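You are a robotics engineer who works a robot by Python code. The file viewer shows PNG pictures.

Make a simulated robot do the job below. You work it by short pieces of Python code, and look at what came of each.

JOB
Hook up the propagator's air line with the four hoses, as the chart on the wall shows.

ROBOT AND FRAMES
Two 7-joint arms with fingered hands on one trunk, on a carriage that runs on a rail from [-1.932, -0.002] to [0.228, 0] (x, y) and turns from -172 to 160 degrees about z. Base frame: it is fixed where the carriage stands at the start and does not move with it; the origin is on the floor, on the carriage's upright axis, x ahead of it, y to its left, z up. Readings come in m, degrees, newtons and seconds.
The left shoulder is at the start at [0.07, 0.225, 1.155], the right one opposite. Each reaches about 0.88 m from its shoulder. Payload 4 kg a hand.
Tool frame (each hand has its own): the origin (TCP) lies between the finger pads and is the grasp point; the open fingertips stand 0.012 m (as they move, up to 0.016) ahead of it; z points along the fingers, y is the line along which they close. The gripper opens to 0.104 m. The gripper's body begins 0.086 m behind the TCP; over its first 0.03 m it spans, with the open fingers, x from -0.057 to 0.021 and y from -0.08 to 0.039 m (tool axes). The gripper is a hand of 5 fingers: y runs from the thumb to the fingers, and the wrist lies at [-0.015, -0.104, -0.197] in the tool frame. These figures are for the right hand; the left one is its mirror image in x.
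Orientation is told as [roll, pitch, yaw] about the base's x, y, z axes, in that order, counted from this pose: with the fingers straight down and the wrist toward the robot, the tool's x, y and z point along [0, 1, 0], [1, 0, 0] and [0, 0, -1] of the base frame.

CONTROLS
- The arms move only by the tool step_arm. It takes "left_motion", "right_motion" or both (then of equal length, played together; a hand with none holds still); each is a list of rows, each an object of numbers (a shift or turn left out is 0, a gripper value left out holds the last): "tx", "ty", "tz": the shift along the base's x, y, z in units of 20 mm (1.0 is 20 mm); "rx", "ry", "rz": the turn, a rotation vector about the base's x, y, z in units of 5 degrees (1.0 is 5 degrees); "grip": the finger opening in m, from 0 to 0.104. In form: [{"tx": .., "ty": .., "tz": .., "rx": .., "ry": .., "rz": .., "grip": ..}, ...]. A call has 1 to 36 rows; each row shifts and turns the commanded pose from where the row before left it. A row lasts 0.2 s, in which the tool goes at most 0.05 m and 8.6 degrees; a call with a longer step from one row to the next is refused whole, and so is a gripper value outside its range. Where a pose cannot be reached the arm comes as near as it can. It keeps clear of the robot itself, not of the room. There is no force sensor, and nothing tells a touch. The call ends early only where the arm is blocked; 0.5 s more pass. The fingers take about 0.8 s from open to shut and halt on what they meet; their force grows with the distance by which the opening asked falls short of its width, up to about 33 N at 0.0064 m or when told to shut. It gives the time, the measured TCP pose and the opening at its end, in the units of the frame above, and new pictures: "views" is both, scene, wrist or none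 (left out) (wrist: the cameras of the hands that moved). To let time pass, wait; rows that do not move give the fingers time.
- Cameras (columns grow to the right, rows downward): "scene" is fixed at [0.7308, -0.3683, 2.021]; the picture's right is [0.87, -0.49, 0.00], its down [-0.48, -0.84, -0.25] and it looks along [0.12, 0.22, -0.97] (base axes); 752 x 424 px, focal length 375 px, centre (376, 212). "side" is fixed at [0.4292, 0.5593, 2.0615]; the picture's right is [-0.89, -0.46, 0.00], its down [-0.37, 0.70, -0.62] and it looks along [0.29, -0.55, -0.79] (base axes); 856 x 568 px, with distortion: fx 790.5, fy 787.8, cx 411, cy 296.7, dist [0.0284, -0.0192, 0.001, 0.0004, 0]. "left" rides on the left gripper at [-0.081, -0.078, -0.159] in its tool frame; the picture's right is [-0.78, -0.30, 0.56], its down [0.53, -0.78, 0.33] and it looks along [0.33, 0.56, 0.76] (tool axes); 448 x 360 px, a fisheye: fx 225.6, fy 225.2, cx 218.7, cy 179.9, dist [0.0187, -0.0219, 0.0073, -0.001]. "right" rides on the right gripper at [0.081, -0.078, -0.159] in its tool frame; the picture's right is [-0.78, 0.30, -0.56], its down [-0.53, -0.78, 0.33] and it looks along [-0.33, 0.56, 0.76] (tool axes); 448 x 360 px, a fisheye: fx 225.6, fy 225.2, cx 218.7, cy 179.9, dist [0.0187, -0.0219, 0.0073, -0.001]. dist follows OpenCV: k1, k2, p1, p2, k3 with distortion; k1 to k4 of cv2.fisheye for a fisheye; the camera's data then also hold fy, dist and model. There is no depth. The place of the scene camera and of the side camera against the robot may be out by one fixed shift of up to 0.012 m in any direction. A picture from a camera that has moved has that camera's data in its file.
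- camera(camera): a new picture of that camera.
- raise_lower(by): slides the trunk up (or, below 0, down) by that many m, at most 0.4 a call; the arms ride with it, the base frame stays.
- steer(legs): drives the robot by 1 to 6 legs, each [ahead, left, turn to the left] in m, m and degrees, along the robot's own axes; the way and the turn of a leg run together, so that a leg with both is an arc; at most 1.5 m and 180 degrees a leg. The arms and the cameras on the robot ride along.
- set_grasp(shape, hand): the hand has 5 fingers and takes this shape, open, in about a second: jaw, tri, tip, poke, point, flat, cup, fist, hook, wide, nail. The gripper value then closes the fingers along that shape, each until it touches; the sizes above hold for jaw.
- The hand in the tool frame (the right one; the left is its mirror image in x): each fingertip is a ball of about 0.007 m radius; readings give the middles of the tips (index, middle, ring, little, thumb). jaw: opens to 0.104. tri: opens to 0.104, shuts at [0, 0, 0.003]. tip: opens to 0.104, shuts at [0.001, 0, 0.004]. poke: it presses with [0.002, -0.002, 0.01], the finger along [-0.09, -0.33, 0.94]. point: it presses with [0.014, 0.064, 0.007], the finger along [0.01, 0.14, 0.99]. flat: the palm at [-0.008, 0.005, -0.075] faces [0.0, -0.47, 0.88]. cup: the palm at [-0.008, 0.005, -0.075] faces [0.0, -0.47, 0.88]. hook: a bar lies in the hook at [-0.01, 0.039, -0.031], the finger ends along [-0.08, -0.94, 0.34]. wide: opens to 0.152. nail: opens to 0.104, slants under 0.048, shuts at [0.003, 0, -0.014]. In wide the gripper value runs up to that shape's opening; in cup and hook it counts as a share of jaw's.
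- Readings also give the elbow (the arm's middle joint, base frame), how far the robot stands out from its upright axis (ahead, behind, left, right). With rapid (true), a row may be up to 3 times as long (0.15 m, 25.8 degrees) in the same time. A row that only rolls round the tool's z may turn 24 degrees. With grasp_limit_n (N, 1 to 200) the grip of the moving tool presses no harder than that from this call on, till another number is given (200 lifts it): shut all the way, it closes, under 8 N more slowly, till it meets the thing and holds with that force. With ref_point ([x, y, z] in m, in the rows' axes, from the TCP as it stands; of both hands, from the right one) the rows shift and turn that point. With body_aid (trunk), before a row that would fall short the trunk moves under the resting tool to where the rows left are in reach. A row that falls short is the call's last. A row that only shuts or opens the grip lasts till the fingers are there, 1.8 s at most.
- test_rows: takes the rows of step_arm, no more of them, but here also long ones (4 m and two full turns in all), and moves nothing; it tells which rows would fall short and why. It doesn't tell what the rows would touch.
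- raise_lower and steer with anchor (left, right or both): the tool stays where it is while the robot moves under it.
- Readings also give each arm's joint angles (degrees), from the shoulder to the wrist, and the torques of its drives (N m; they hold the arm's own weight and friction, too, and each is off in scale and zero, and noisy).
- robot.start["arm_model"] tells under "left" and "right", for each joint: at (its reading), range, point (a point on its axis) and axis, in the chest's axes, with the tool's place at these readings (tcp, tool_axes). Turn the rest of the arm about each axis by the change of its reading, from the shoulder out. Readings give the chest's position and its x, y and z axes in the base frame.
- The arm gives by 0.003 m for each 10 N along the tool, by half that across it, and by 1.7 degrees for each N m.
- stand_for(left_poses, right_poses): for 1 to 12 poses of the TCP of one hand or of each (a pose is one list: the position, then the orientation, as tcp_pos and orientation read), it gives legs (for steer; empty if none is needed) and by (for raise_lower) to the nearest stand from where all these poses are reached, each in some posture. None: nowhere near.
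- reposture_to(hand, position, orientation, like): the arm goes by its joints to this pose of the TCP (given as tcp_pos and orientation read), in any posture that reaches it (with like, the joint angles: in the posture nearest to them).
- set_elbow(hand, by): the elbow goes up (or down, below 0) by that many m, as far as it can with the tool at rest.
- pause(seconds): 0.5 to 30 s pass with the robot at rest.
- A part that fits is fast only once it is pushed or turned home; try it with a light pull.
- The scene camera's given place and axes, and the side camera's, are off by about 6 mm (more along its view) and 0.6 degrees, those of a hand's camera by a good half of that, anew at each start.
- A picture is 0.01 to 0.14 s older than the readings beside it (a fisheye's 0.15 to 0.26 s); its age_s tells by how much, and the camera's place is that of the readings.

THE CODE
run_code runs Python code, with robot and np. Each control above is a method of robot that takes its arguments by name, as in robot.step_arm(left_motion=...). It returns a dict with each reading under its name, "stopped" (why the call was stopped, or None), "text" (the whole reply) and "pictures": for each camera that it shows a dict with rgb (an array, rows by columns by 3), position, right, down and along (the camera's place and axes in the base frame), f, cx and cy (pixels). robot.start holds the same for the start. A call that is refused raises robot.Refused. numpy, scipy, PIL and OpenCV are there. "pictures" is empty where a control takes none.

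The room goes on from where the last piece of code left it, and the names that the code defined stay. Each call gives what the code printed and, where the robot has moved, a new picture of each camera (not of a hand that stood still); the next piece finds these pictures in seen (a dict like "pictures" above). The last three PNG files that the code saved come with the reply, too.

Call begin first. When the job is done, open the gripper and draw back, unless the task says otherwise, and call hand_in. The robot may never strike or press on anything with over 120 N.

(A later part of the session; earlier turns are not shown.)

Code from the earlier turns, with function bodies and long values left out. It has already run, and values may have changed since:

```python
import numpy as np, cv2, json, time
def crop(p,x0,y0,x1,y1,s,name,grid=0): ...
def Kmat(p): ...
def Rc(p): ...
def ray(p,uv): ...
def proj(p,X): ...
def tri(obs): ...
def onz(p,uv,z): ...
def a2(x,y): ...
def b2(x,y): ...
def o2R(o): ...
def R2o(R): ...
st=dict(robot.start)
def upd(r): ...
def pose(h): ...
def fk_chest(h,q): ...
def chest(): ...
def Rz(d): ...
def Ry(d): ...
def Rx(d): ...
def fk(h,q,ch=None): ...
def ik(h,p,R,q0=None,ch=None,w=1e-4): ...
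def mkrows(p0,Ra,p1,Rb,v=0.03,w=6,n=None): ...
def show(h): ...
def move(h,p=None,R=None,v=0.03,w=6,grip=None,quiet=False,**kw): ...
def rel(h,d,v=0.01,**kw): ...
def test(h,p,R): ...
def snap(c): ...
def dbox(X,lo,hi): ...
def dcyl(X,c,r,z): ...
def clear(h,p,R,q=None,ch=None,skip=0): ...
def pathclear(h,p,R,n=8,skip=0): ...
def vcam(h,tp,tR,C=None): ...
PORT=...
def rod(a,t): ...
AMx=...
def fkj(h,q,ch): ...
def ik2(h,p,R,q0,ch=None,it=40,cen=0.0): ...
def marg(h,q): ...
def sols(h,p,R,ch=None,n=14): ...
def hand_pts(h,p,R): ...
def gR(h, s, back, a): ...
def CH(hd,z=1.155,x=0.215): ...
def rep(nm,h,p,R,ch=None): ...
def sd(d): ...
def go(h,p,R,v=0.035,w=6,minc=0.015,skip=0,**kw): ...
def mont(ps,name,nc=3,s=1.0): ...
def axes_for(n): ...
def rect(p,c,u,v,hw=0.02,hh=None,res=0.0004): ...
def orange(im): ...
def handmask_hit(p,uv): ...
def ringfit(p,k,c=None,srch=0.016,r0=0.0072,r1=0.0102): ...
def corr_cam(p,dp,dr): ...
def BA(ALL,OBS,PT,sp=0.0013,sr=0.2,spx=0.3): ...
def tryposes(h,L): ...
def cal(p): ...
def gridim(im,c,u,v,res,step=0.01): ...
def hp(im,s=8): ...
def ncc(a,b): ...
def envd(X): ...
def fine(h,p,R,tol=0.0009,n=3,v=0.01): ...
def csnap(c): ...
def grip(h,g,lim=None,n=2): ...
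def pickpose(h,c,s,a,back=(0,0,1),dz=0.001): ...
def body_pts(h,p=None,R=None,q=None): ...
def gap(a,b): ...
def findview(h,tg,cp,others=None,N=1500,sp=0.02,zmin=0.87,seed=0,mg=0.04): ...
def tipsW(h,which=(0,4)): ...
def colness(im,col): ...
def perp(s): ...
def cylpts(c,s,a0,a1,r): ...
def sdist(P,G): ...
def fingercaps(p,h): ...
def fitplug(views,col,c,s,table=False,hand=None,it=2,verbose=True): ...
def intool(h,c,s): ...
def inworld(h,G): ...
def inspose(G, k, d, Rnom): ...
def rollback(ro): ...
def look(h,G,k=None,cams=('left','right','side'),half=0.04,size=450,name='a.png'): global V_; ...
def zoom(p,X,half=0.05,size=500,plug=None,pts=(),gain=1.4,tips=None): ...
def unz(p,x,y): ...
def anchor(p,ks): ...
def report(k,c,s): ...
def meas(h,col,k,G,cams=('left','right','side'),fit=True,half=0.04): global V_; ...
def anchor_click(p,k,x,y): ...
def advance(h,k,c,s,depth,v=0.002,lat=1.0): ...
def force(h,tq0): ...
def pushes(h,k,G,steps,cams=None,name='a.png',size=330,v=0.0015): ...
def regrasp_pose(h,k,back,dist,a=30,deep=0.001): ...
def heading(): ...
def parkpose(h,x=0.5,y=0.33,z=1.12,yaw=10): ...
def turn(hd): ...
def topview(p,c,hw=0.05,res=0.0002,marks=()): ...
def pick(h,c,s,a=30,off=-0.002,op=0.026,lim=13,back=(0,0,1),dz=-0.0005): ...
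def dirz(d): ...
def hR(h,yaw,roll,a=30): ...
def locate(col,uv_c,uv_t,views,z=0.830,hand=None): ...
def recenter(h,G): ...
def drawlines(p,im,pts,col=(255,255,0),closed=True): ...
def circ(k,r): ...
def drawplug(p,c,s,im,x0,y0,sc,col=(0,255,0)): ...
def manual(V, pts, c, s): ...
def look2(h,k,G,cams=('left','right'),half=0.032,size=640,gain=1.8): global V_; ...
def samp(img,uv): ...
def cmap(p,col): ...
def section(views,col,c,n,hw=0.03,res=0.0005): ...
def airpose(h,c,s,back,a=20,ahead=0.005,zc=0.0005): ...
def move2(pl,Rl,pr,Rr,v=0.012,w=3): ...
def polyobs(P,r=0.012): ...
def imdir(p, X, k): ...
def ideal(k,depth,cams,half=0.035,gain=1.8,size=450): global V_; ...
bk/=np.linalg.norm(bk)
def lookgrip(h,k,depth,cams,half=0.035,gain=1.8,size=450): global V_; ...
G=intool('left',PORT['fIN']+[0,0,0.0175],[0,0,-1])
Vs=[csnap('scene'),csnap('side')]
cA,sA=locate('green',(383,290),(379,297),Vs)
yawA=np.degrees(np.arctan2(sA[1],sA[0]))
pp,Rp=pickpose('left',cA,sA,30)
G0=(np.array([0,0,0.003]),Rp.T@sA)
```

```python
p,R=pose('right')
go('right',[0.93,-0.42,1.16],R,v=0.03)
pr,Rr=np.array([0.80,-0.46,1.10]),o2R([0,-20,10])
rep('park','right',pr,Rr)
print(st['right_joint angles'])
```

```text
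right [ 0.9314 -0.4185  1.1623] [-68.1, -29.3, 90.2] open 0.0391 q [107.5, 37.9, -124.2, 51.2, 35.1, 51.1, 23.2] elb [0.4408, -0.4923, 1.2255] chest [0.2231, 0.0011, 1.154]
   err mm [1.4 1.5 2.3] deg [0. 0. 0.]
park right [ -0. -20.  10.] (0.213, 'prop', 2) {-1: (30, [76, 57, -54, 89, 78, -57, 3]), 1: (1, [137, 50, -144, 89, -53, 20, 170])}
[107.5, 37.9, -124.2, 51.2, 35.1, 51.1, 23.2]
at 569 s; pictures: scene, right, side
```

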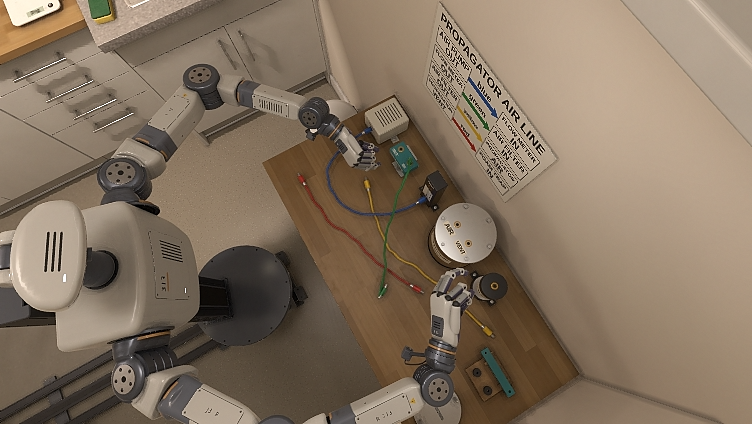

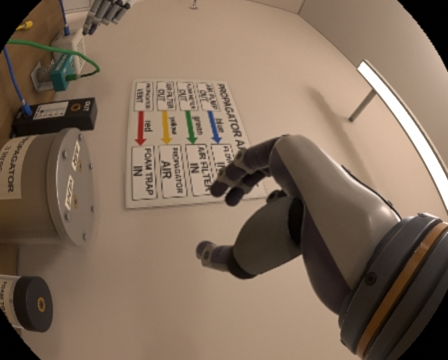

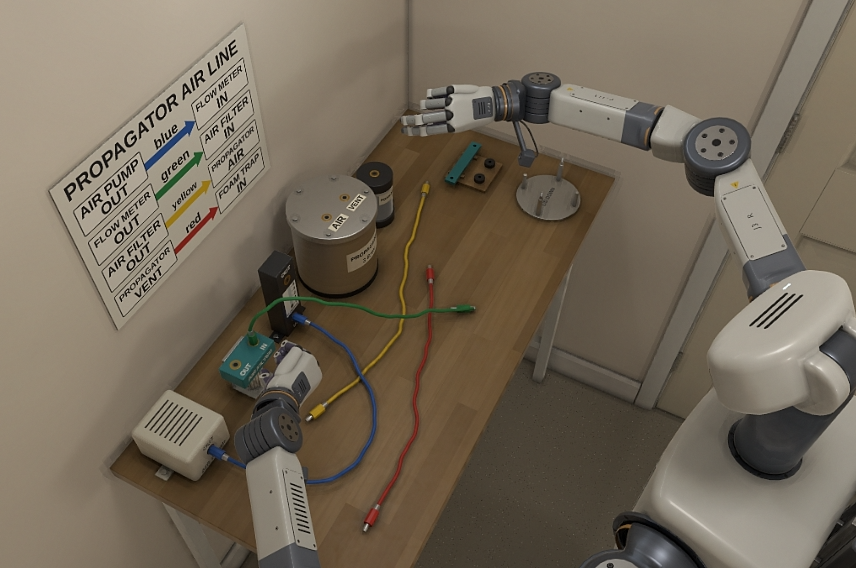

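```python
p,R=pose('right')
go('right',[0.80,-0.45,1.22],R,v=0.03)
r=upd(robot.reposture_to(hand='right',position=[0.78,-0.47,1.16],orientation=[0,-20,10],like=[76,57,-54,89,78,-57,3])); show('right'); print(r['stopped'])
upd(robot.set_grasp(shape='tip',hand='right')); grip('right',0.03)
v=findview('right',cA,cA+[0.0,-0.02,0.19],zmin=0.87,sp=0.025)
```

```text
right [ 0.7977 -0.4479  1.219 ] [-68.1, -29.3, 90.2] open 0.0391 q [124.6, 62.0, -124.8, 80.7, 19.5, 43.7, 32.6] elb [0.3003, -0.5568, 1.2463] chest [0.2227, 0.0009, 1.1538]
   err mm [-2.3  2.1 -1. ] deg [0. 0. 0.]
right [ 0.7808 -0.4706  1.1609] [-0.2, -19.9, 10.1] open 0.0391 q [99.1, 61.4, -75.1, 88.0, 90.7, -56.2, 3.2] elb [0.3276, -0.5609, 1.1827] chest [0.2231, -0.0, 1.1507]
None
right opening 0.0296 tips [-0.0002, 0.0203, 0.0038] [-0.0089, -0.0032, -0.0466] [0.0, -0.0227, 0.0026]
view right [ 0.8724 -0.3993  0.8825] [ 2. -5. 11.] cam [ 0.7703 -0.3436  1.0328] uv [ 68. 267.] q [ 75.  39. -77.  67.  79. -47.   2.]
at 577 s; pictures: scene, right, side
```

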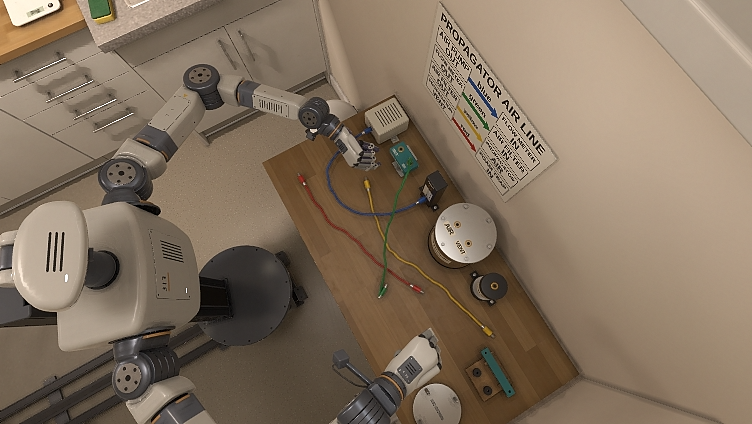

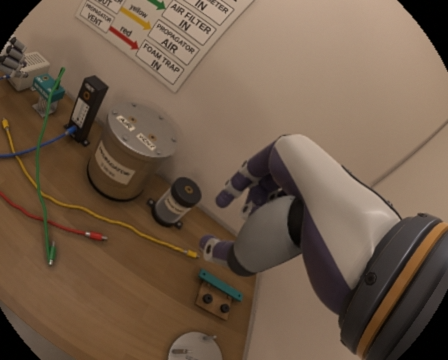

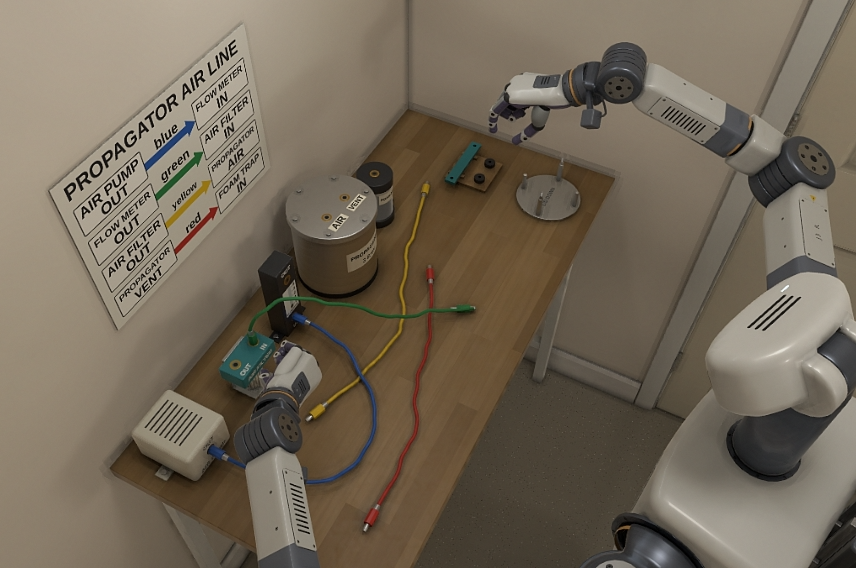

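```python
go('right',*v)
Vs=[csnap('right'),csnap('scene'),csnap('side')]
mont([zoom(p,cA,0.045,500) for p in Vs],'a.png',3)
```

```text
right [ 0.868  -0.4001  0.8856] [2.0, -4.7, 11.0] open 0.03 q [80.6, 40.0, -86.4, 68.9, 83.7, -43.4, 3.8] elb [0.4398, -0.5004, 1.1018] chest [0.2224, 0.0003, 1.1447]
   err mm [-4.4 -0.8  3.1] deg [ 0.02 -0.01 -0.05]
at 579 s; pictures: scene, right, side, a.png
```

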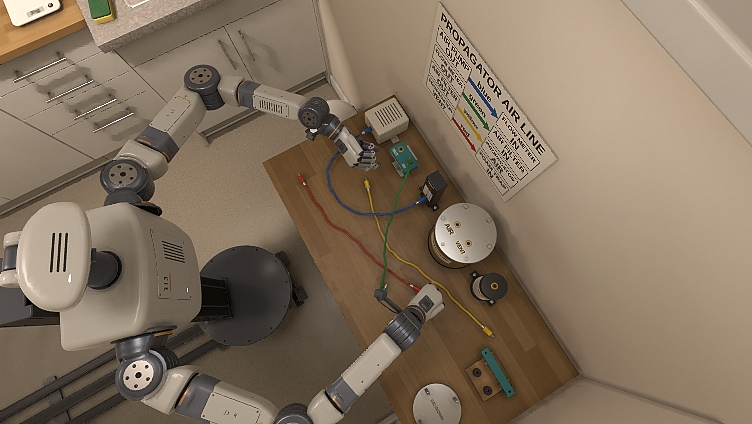

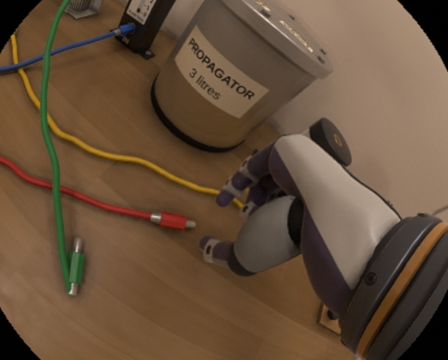

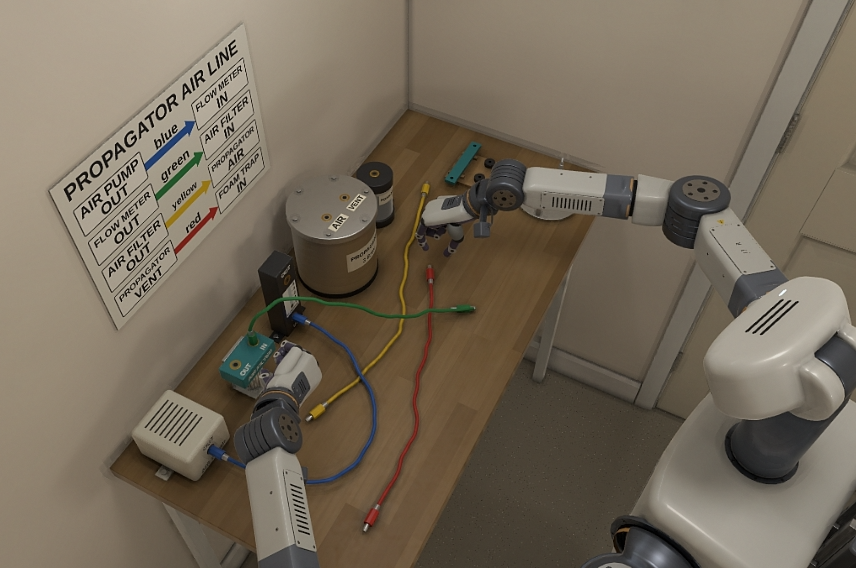

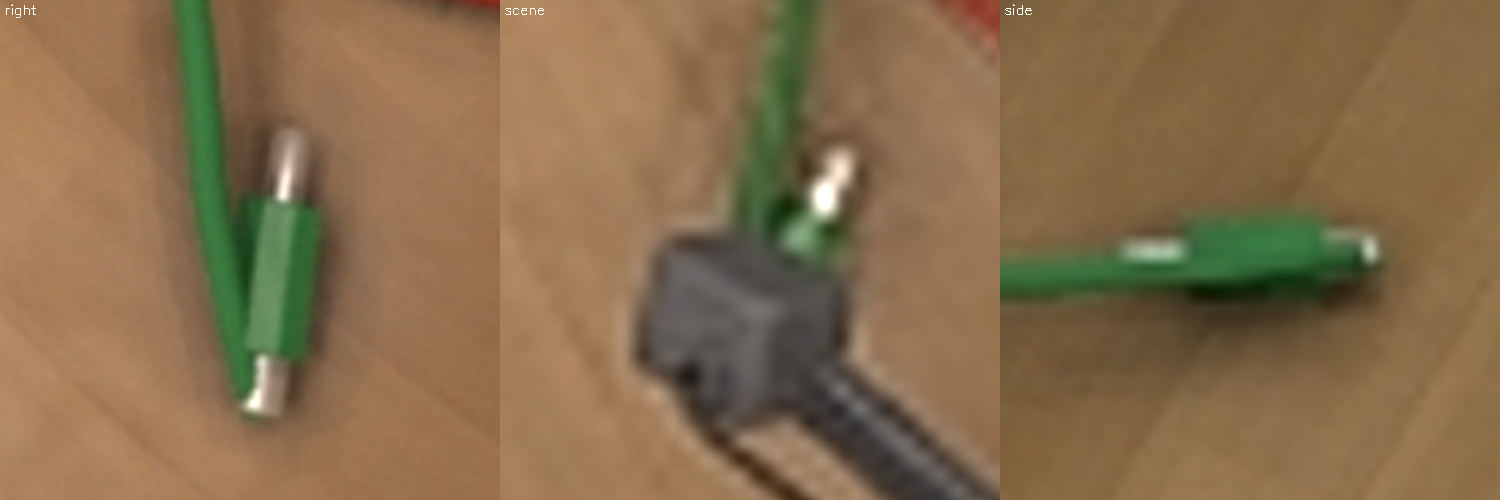

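```python
cA,sA=fitplug([Vs[0]],'green',cA,-sA,table=True,it=1)
tipA=onz(Vs[0],unz(Vs[0],293,128),0.830); ferA=onz(Vs[0],unz(Vs[0],263,415),0.830)
print(tipA,ferA,np.linalg.norm(tipA-ferA))
sA=(tipA-ferA)/np.linalg.norm(tipA-ferA); cA=ferA+sA*0.0245; print(cA,sA,np.degrees(np.arctan2(sA[1],sA[0])))
P=[]
c=np.array([0.79,-0.295,0.84]); n=np.array([0.6,0.8,0.1])
for i in range(15):
    c2,sc=section([Vs[0],Vs[2],Vs[1]] if i>1 else [Vs[0],Vs[2]],'green',c,n,hw=0.02)
    if P: n=c2-P[-1]; n/=np.linalg.norm(n)
    P.append(c2); print(np.round(c2,4),round(sc,2)); c=c2+n/np.linalg.norm(n)*0.03
GP=np.array(P)
upd(robot.set_grasp(shape='poke',hand='right')); print(st['right_fingertips'],st['right_opening'])
```

```text
plug green [ 0.7693 -0.3298  0.83  ] [ 0.6864  0.7272 -0.    ] tip [ 0.7868 -0.3112  0.83  ]
[ 0.795  -0.3186  0.83  ] [ 0.7519 -0.3441  0.83  ] 0.050058172370732006
[ 0.773  -0.3317  0.83  ] [0.8605 0.5094 0.    ] 30.624370930383954
[ 0.7931 -0.2981  0.8465] 0.99
[ 0.8124 -0.2766  0.8593] 0.98
[ 0.8256 -0.2513  0.8712] 0.84
[ 0.8387 -0.2268  0.8826] 0.8
[ 0.8541 -0.2057  0.8985] 0.81
[ 0.8689 -0.1856  0.9151] 0.87
[ 0.8868 -0.17    0.9344] 0.85
[ 0.9061 -0.1564  0.9531] 0.24
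[ 0.9233 -0.1382  0.9704] 0.24
[ 0.9416 -0.1187  0.9845] 0.24
[ 0.9656 -0.1044  0.9979] 0.24
[ 0.9883 -0.0854  1.0065] 0.26
[ 1.0129 -0.0635  1.0005] 0.27
[ 1.0316 -0.0439  0.9812] 0.27
[ 1.0437 -0.0331  0.9522] 0.25
[[0.0019, 0.0048, 0.0043], [-0.0085, -0.0033, -0.0445], [-0.0249, -0.0066, -0.0519], [-0.038, -0.0083, -0.0558], [0.0118, -0.0003, -0.0371]] 0.0001
at 581 s; pictures: scene, right, side
```

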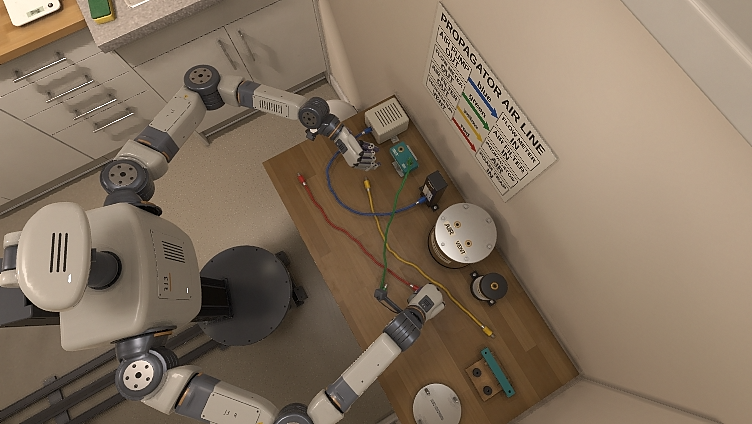

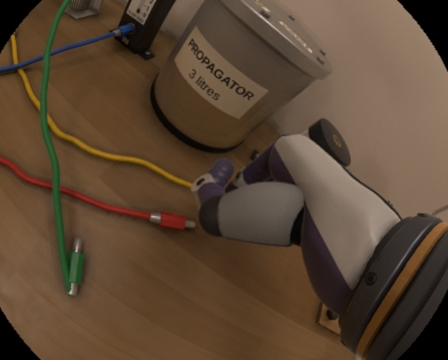

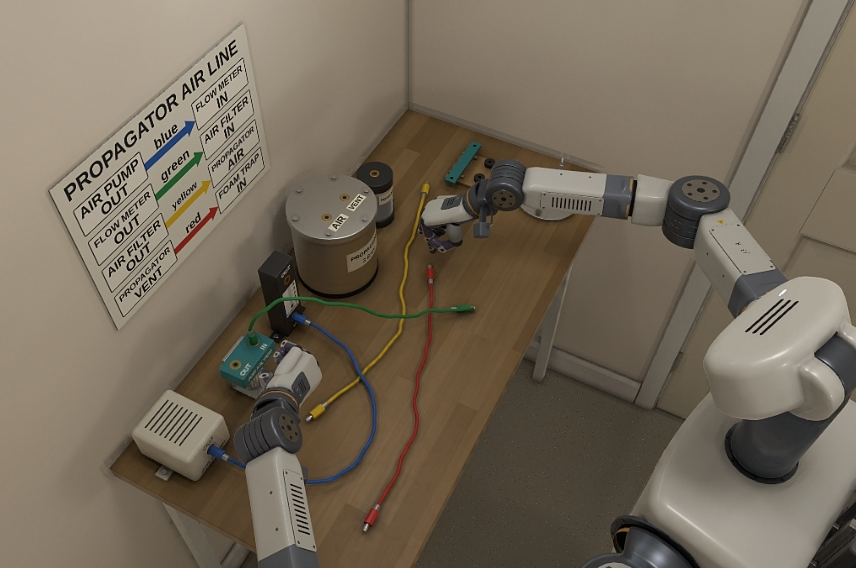

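```python
Rk=o2R([0,-20,10]); tk=np.array([0.0019,0.0048,0.0043])
nA=np.array([-sA[1],sA[0],0])
def fp(x,z=0.8318): return np.array([x[0],x[1],z])-Rk@tk
x0=cA+0.033*sA+0.007*nA
go('right',fp(x0,0.90),Rk,v=0.02)
move('right',fp(x0,0.85),Rk,v=0.01,quiet=True); fine('right',fp(x0,0.845),Rk,v=0.004,n=2)
fine('right',fp(x0),Rk,v=0.003,n=2)
Vs=[csnap('right'),csnap('scene'),csnap('side')]
mont([zoom(p,cA,0.05,500) for p in Vs],'a.png',3)
```

```text
right [ 0.7943 -0.3125  0.8984] [-0.1, -20.2, 10.1] open 0.0001 q [70.3, 52.1, -83.0, 105.4, 36.2, -38.3, 49.4] elb [0.3698, -0.5365, 1.0805] chest [0.2231, 0.0012, 1.1558]
   err mm [ 2.  -0.8 -4. ] deg [-0.06 -0.21  0.07]
fine right [ 0.7933 -0.3119  0.8475] err [ 1.  -0.2  0.1] [-0.1 -0.1  0.4] q [63.3, 50.5, -82.1, 102.1, 28.7, -34.4, 51.9]
fine right [ 0.7918 -0.3118  0.8331] err [-0.5 -0.1 -1.1] [0.3 0.5 0.2] q [61.6, 50.2, -82.0, 100.9, 27.6, -33.2, 52.3]
at 587 s; pictures: scene, right, side, a.png
```

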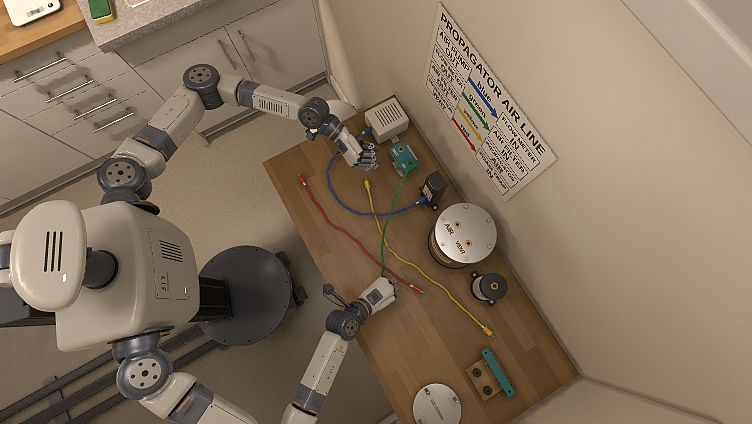

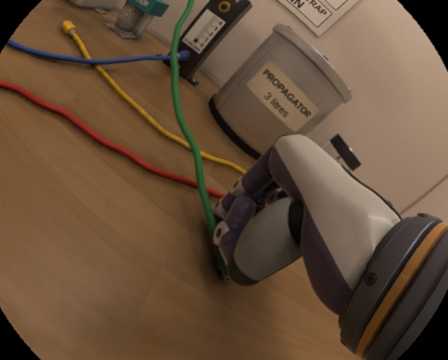

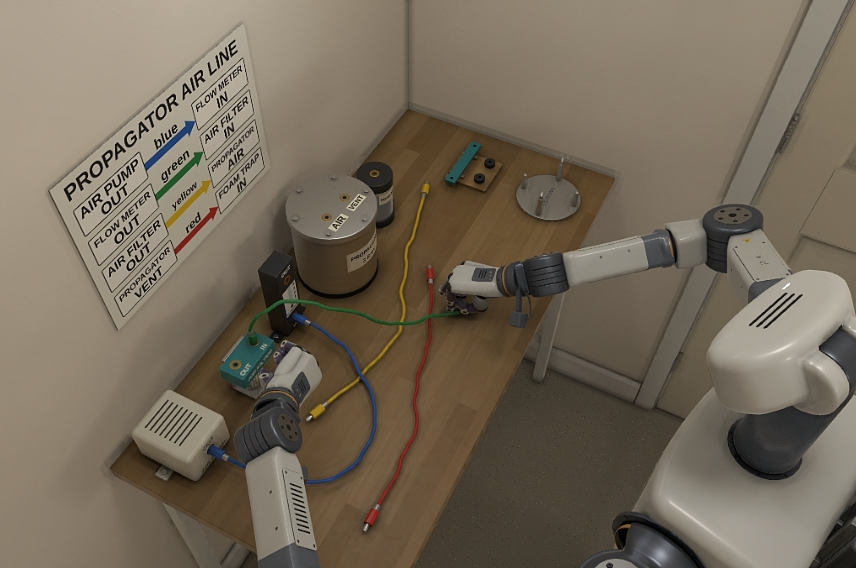

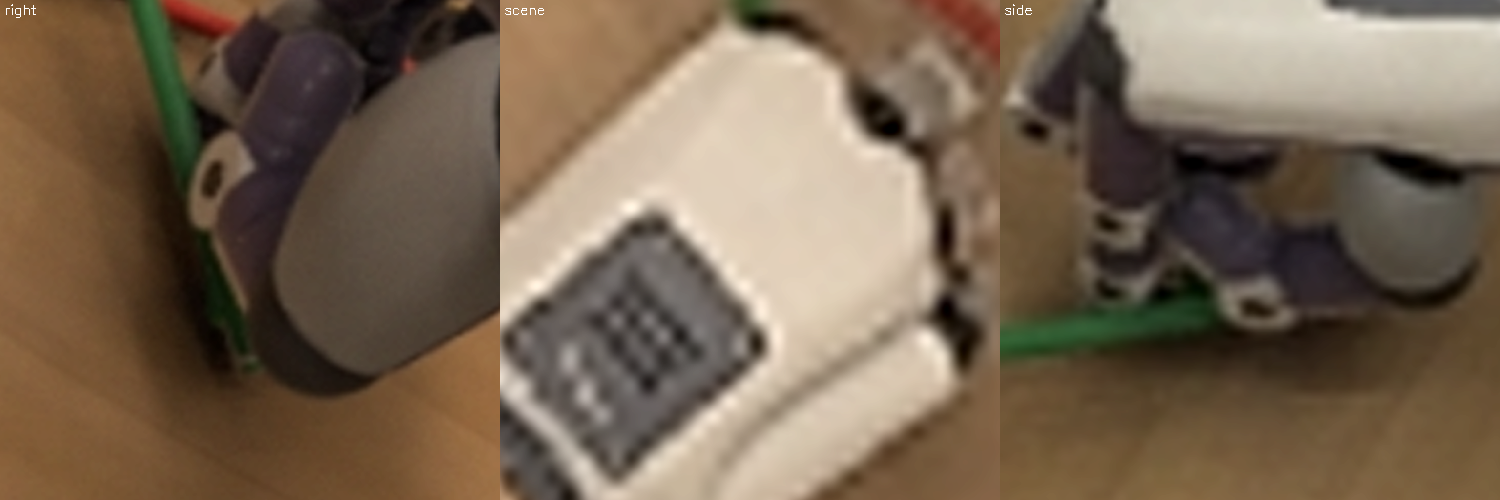

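```python
def path(h,pts,v=0.005):
    p0=np.array(pts[0]); rows=[]
    for p in pts[1:]:
        rows+=mkrows(p0,np.eye(3),np.array(p),np.eye(3),v); p0=np.array(p)
    for i in range(0,len(rows),36): r=upd(robot.step_arm(**{h+'_motion':rows[i:i+36]}))
    show(h); return r
Pv=cA-0.008*sA
pts=[fp(x0),fp(cA+0.020*sA+0.012*nA)]+[fp(Pv+dirz(a)*0.027) for a in [35,15,-5,-25]]
path('right',pts,v=0.004)
xl=Pv+dirz(-25)*0.027
rel('right',-dirz(-25-90)*0.004,v=0.004); rel('right',[0.0,0,0.04],v=0.01); rel('right',[0.03,-0.04,0.02],v=0.02)
Vs=[csnap('right'),csnap('scene'),csnap('side')]
mont([zoom(p,cA,0.05,500) for p in Vs],'a.png',3)
```

```text
right [ 0.785  -0.3489  0.8352] [0.3, -19.8, 10.1] open 0.0001 q [65.2, 54.7, -85.7, 100.2, 32.2, -28.2, 49.7] elb [0.3491, -0.5422, 1.0614] chest [0.2222, -0.0, 1.1495]
at 594 s; pictures: scene, right, side, a.png
```

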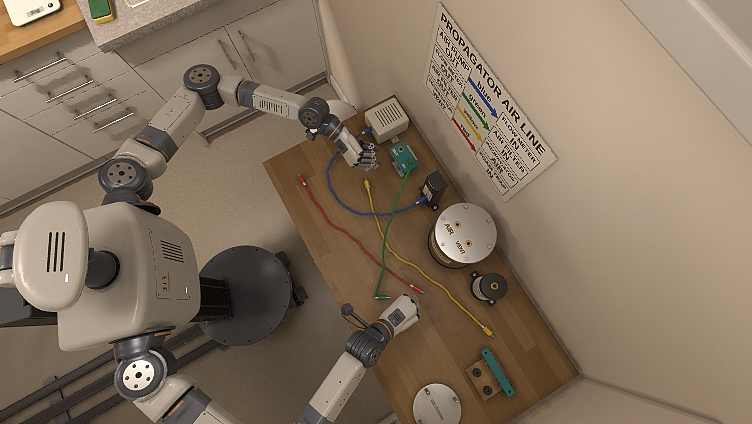

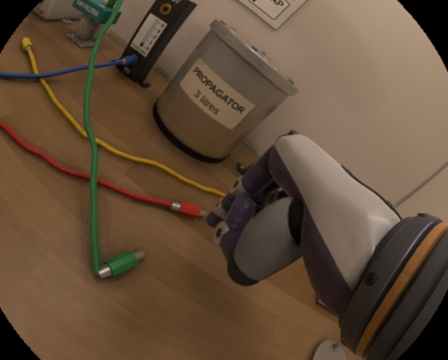

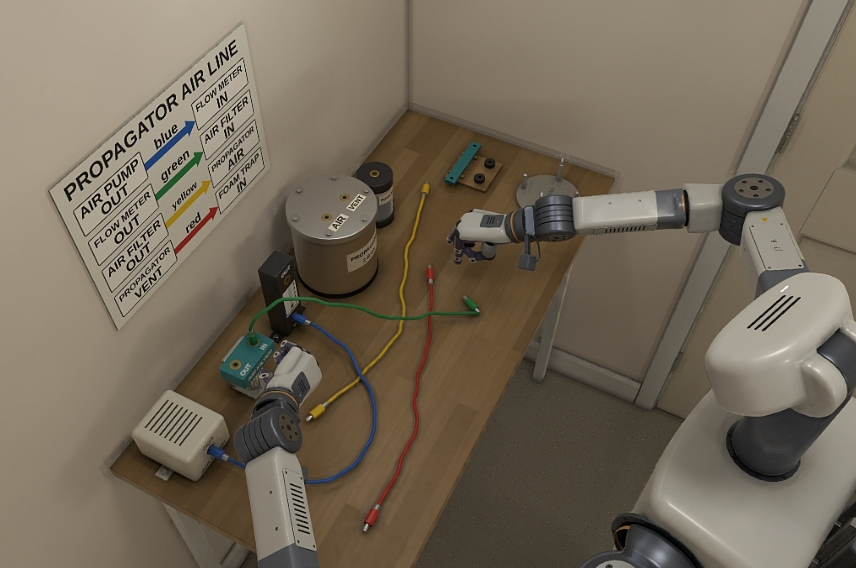

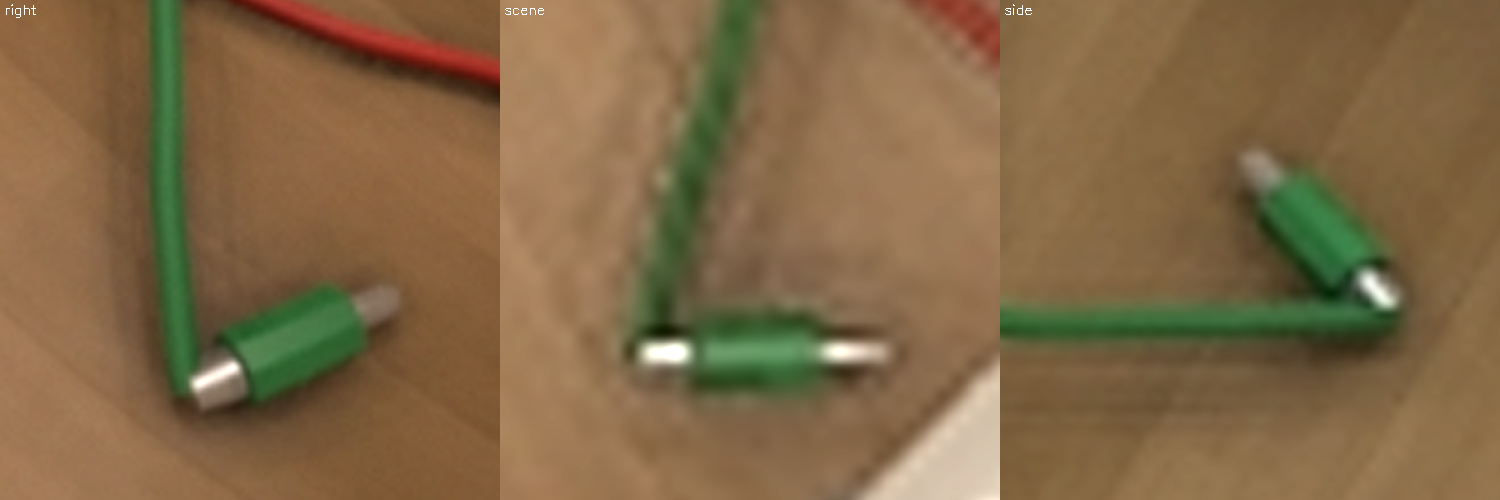

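```python
tipA=onz(Vs[0],unz(Vs[0],398,297),0.830); ferA=onz(Vs[0],unz(Vs[0],195,392),0.830)
sA=(tipA-ferA)/np.linalg.norm(tipA-ferA); cA=ferA+sA*0.024; print(cA,sA,np.linalg.norm(tipA-ferA))
cA,sA=fitplug(Vs,'green',cA,sA,table=True,it=2); yawA=np.degrees(np.arctan2(sA[1],sA[0])); print(yawA)
mont([zoom(p,cA,0.04,450,(cA,sA)) for p in Vs],'a.png',3)
for yw in [yawA,-60]:
  pp,Rp=pickpose('left',cA,dirz(yw),30)
  for hd in [-25,-35,-45,-55]:
    rep('pick %d %d'%(yw,hd),'left',pp,Rp,CH(hd,x=0.225))
print(AMx['left'][5])
```

```text
[ 0.7636 -0.3485  0.83  ] [ 0.8839 -0.4676  0.    ] 0.04834456049707593
plug green [ 0.7622 -0.3466  0.83  ] [ 0.8918 -0.4525  0.    ] tip [ 0.7849 -0.3581  0.83  ]
-26.903217083619957
pick -26 -25 left [-30.   0.  63.] (0.02, 'table', 2) {1: (1, [80, -22, -112, 43, -120, 96, -11]), -1: (0, [58, -22, -63, 43, -2, -107, 148])}
pick -26 -35 left [-30.   0.  63.] (0.02, 'table', 2) {-1: (2, [41, -20, -30, 60, -41, -109, 130]), 1: (16, [86, -7, -116, 60, -112, 97, 0])}
pick -26 -45 left [-30.   0.  63.] (0.02, 'table', 2) {1: (17, [90, 6, -120, 73, -108, 98, 8]), -1: (5, [34, -18, -16, 73, -54, -108, 122])}
pick -26 -55 left [-30.   0.  63.] (0.02, 'table', 2) {1: (16, [93, 20, -122, 85, -107, 98, 15]), -1: (8, [94, 19, -124, 85, 74, -97, -164])}
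pick -60 -25 left [-30.   0.  30.] (0.02, 'table', 2) {1: (17, [87, -5, -115, 73, -131, 80, -21]), -1: (18, [52, -4, -67, 73, 0, -95, 125])}
pick -60 -35 left [-30.   0.  30.] (0.02, 'table', 2) {1: (29, [89, 7, -117, 84, -131, 83, -14]), -1: (16, [32, -7, -36, 84, -28, -95, 104])}
pick -60 -45 left [-30.   0.  30.] (0.02, 'table', 2) {1: (28, [90, 20, -119, 94, -132, 86, -8]), -1: (19, [25, -4, -23, 94, -35, -96, 98])}
pick -60 -55 left [-30.   0.  30.] (0.02, 'table', 2) {1: (24, [90, 35, -118, 104, -135, 91, -4]), -1: (19, [18, -2, -11, 104, -38, -96, 93])}
[[ -66.  170.]
 [ -23.  147.]
 [-147.  147.]
 [   2.  144.]
 [-164.  164.]
 [-115.  115.]
 [-172.  172.]]
at 594 s; pictures: a.png
```

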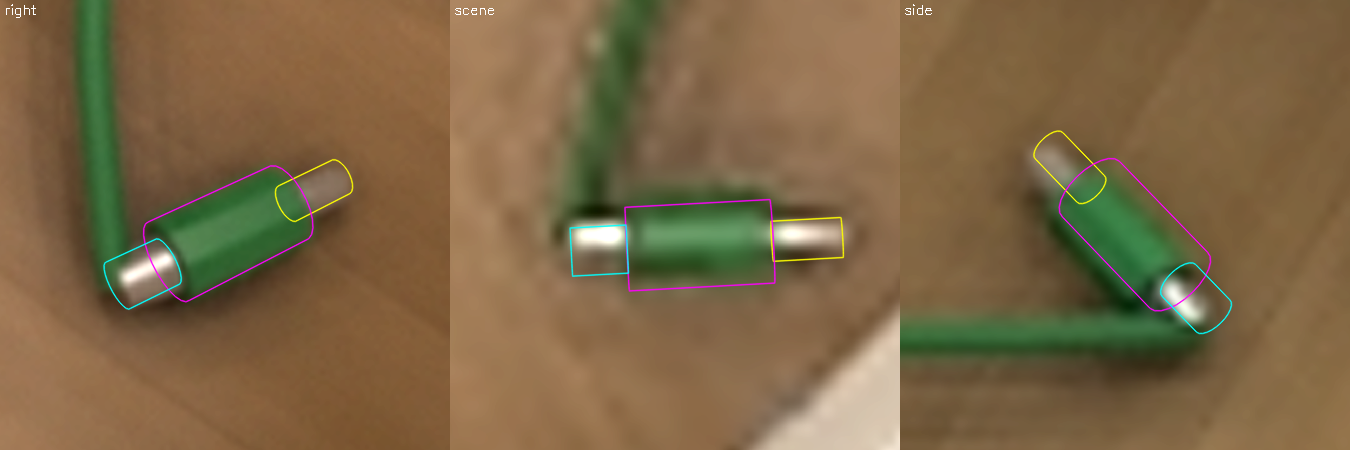

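```python
nA=np.array([-sA[1],sA[0],0]); x0=cA+0.021*sA+0.0145*nA
go('right',fp(x0,0.86),Rk,v=0.015,minc=0.0); fine('right',fp(x0,0.845),Rk,v=0.005,n=1); fine('right',fp(x0),Rk,v=0.003,n=1)
Pv=cA-0.012*sA
pts=[fp(x0)]+[fp(Pv+dirz(yawA+a)*0.034) for a in [10,-5,-20,-30]]
path('right',pts,v=0.004)
rel('right',-dirz(yawA-30-90)*0.004,v=0.004); rel('right',[0.0,0,0.04],v=0.01); rel('right',[0.05,-0.04,0.02],v=0.02)
Vs=[csnap('right'),csnap('scene'),csnap('side')]
mont([zoom(p,cA,0.05,500) for p in Vs],'a.png',3)
```

```text
right [ 0.7836 -0.3459  0.8625] [-0.1, -20.2, 10.2] open 0.0001 q [67.1, 55.6, -84.6, 102.8, 34.7, -30.9, 48.1] elb [0.3474, -0.5464, 1.0713] chest [0.2243, 0.0006, 1.153]
   err mm [1.7 0.1 0.1] deg [-0.06 -0.21  0.17]
fine right [ 0.7834 -0.3452  0.8461] err [ 1.5  0.8 -1.3] [-0.1 -0.1 -0.3] q [64.5, 54.8, -83.7, 102.0, 31.7, -30.6, 49.9]
fine right [ 0.7815 -0.3444  0.8345] err [-0.4  1.6  0.3] [0.2 0.2 0.1] q [63.3, 54.7, -83.9, 101.1, 31.2, -29.2, 49.7]
right [ 0.7636 -0.3719  0.8346] [0.3, -19.8, 10.1] open 0.0001 q [63.2, 59.2, -84.6, 102.2, 33.5, -25.8, 47.4] elb [0.3267, -0.5509, 1.07] chest [0.2241, 0.0005, 1.153]
at 604 s; pictures: scene, right, side, a.png
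```

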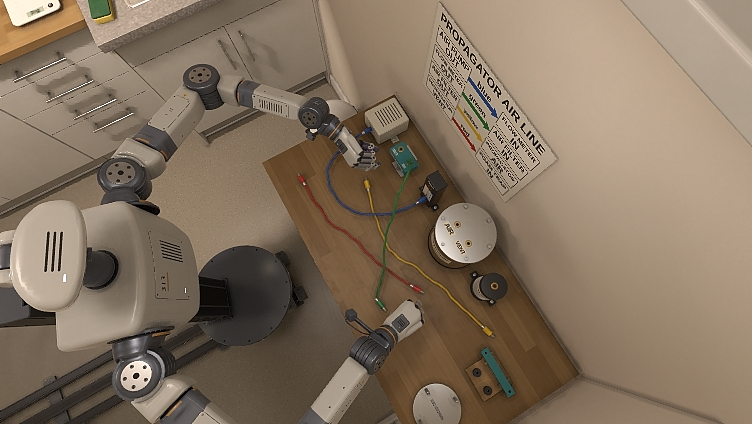

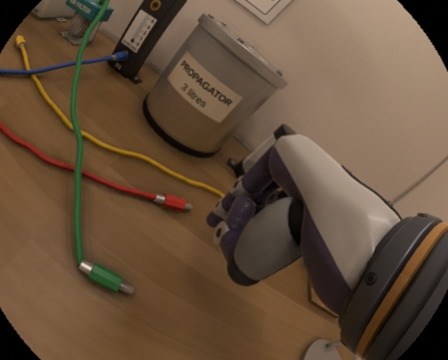

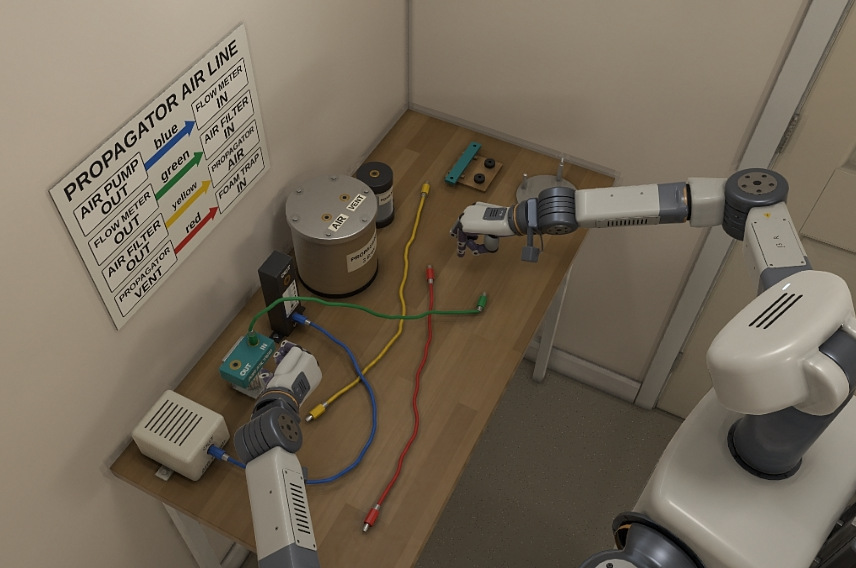

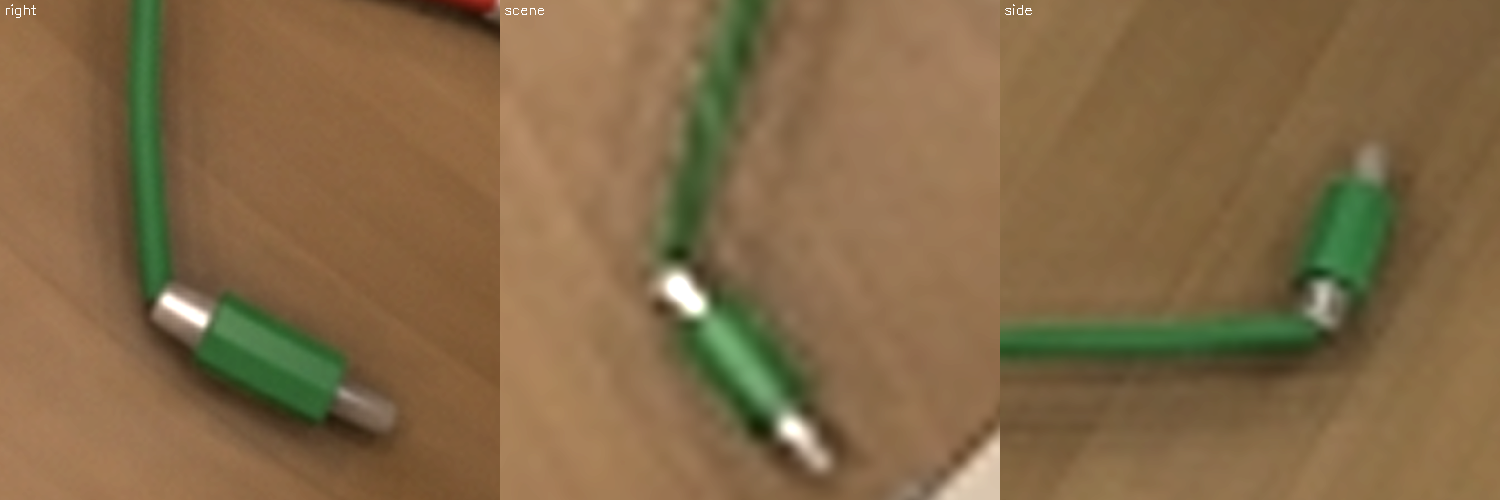

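```python
tipA=onz(Vs[0],unz(Vs[0],392,418),0.830); ferA=onz(Vs[0],unz(Vs[0],158,298),0.830)
sA=(tipA-ferA)/np.linalg.norm(tipA-ferA); cA=ferA+sA*0.024; print(cA,sA,np.linalg.norm(tipA-ferA))
cA,sA=fitplug(Vs,'green',cA,sA,table=True,it=2); yawA=np.degrees(np.arctan2(sA[1],sA[0])); print(yawA)
pp,Rp=pickpose('left',cA,sA,30)
for hd in [-25,-30,-35]: rep('pick %d'%hd,'left',pp,Rp,CH(hd,x=0.225))
go('right',[0.74,-0.52,1.10],o2R([0,-20,10]))
upd(robot.set_grasp(shape='tip',hand='right')); grip('right',0.02)
p,R=pose('left'); go('left',[0.86,0.07,1.06],R); go('left',[0.80,0.08,1.20],R)
turn(-30)
show('left'); show('right')
```

```text
[ 0.7467 -0.3611  0.83  ] [ 0.1744 -0.9847  0.    ] 0.04873990271436694
plug green [ 0.7465 -0.3601  0.83  ] [ 0.1673 -0.9859  0.    ] tip [ 0.7508 -0.3853  0.83  ]
-80.36927208869375
pick -25 left [-30.   0.  10.] (0.02, 'table', 2) {-1: (27, [59, 3, -77, 81, 13, -81, 119]), 1: (4, [27, -18, -31, 81, 153, 76, -101])}
pick -30 left [-30.   0.  10.] (0.02, 'table', 2) {1: (24, [88, 6, -116, 86, -139, 69, -28]), -1: (29, [49, 6, -63, 86, 3, -85, 111])}
pick -35 left [-30.   0.  10.] (0.02, 'table', 2) {1: (22, [88, 13, -115, 91, -141, 72, -26]), -1: (28, [56, 16, -74, 91, 13, -86, 123])}
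right [ 0.7391 -0.5187  1.0986] [0.1, -20.3, 10.2] open 0.0001 q [96.6, 72.6, -83.0, 92.6, 98.0, -46.1, -6.3] elb [0.2672, -0.5727, 1.1736] chest [0.2225, 0.0012, 1.1578]
   err mm [-0.9  1.3 -1.4] deg [ 0.15 -0.28  0.23]
right opening 0.0199 tips [0.0003, 0.0159, 0.0041] [-0.009, -0.0037, -0.0475] [-0.0001, -0.0178, 0.0028]
left [0.8604 0.0691 1.0597] [59.9, 0.0, -113.0] open 0.0315 q [74.9, 71.8, -69.5, 111.9, 105.0, -32.4, -89.4] elb [0.549, 0.4735, 1.1312] chest [0.2227, 0.0013, 1.1578]
   err mm [ 0.4 -0.9 -0.3] deg [-0.05  0.13  0.1 ]
left [0.7992 0.0816 1.2019] [59.9, 0.0, -113.0] open 0.0315 q [92.1, 74.4, -62.0, 117.4, 108.3, -49.7, -73.7] elb [0.5388, 0.4858, 1.1679] chest [0.2244, 0.0011, 1.1553]
   err mm [-0.8  1.6  1.9] deg [-0.05  0.13  0.1 ]
heading -29.800310927679078 [0.2252, -0.002, -30.0] [0.67, 2.122, 0.621, 1.293]
left [ 0.8015 -0.067   1.2014] [60.0, 0.0, -127.9] open 0.0315 q [92.0, 74.4, -62.0, 117.4, 108.3, -49.7, -73.8] elb [0.6501, 0.3855, 1.1688] chest [0.224, 0.0012, 1.1555]
right [ 0.5896 -0.634   1.0985] [0.0, -20.2, -4.6] open 0.02 q [96.8, 72.4, -82.9, 92.5, 98.0, -46.4, -6.2] elb [0.1195, -0.5663, 1.1693] chest [0.224, 0.0012, 1.1555]
at 615 s; pictures: scene, right, left, side
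```

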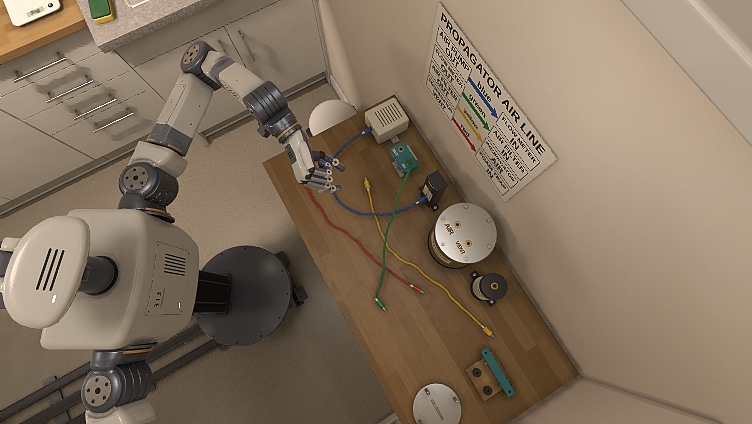

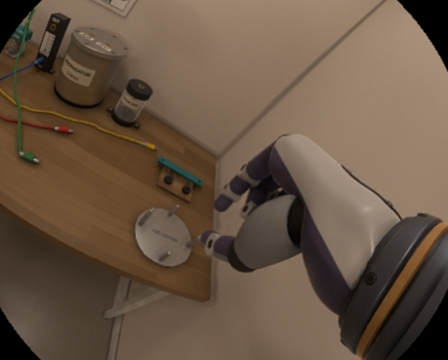

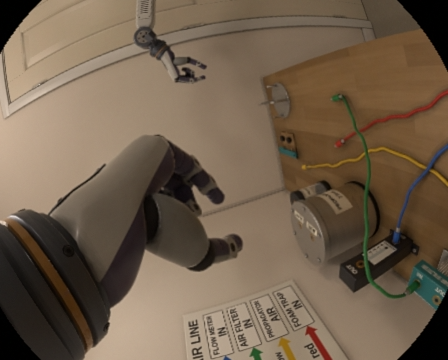

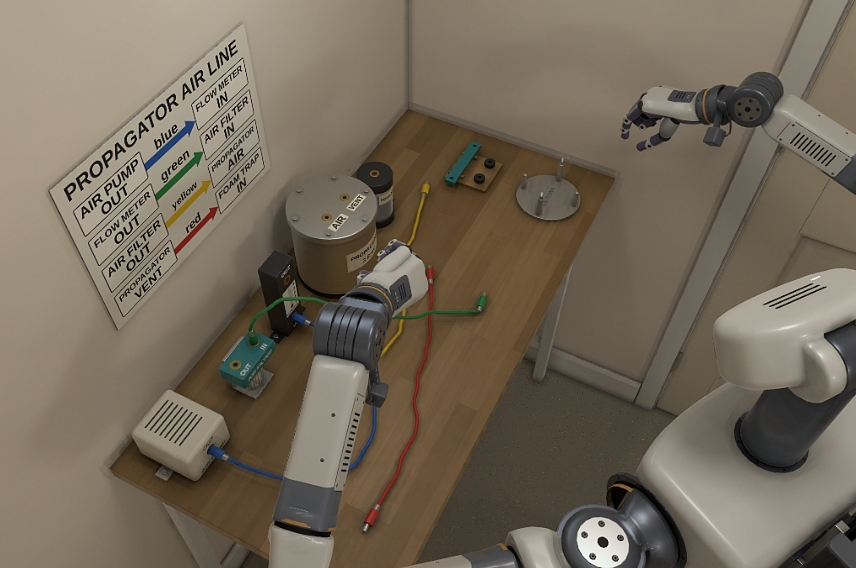

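```python
pL=np.array([0.76,-0.12,1.19]); rep('mid','left',pL,Rp)
r=upd(robot.reposture_to(hand='left',position=list(pL),orientation=list(R2o(Rp)),like=[105,30,-105,95,-130,85,-20])); show('left'); print(r['stopped'])
G0=(np.array([0,0,0.003]),Rp.T@sA)
pI,RI=inspose(G0,'mOUT',0.003,hR('left',0,30)); qI,e=ik2('left',pI,RI,st['left_joint angles'],cen=0.3); print(pI,np.round(qI),e)
OBS=[body_pts('left',pI,RI,qI)]
for cp in [[0.90,-0.30,0.96],[0.90,-0.28,0.92],[0.93,-0.32,1.03],[0.86,-0.30,0.95]]:
    for sd in [0,1]:
        v=findview('right',PORT['mOUT']+[-0.008,0,0],cp,OBS,N=2500,seed=sd,mg=0.03)
```

```text
mid left [-30.   0.  10.] (0.31, 'prop', 2) {-1: (23, [118, 50, -84, 119, 74, -92, 117]), 1: (24, [123, 50, -90, 119, -103, 89, -61])}
left [ 0.7603 -0.1217  1.1913] [-30.3, 0.0, 9.6] open 0.0302 q [127.3, 50.6, -95.1, 120.2, -102.3, 86.4, -61.3] elb [0.6809, 0.2882, 1.2946] chest [0.224, 0.0007, 1.1569]
None
[ 1.0108 -0.1423  0.9674] [  97.   26. -103.   60. -106.   83.   -8.] 1.5937141105240963e-08
no view 1
no view 0
no view 0
no view 0
no view 2
no view 1
view right [ 0.9907 -0.2765  1.085 ] [-104.  -25.   87.] cam [ 0.8598 -0.2901  0.9479] uv [100.  54.] q [ 63. -12. -30.  31. -28.  40. -19.]
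no view 0
at 620 s; pictures: scene, left, side
```

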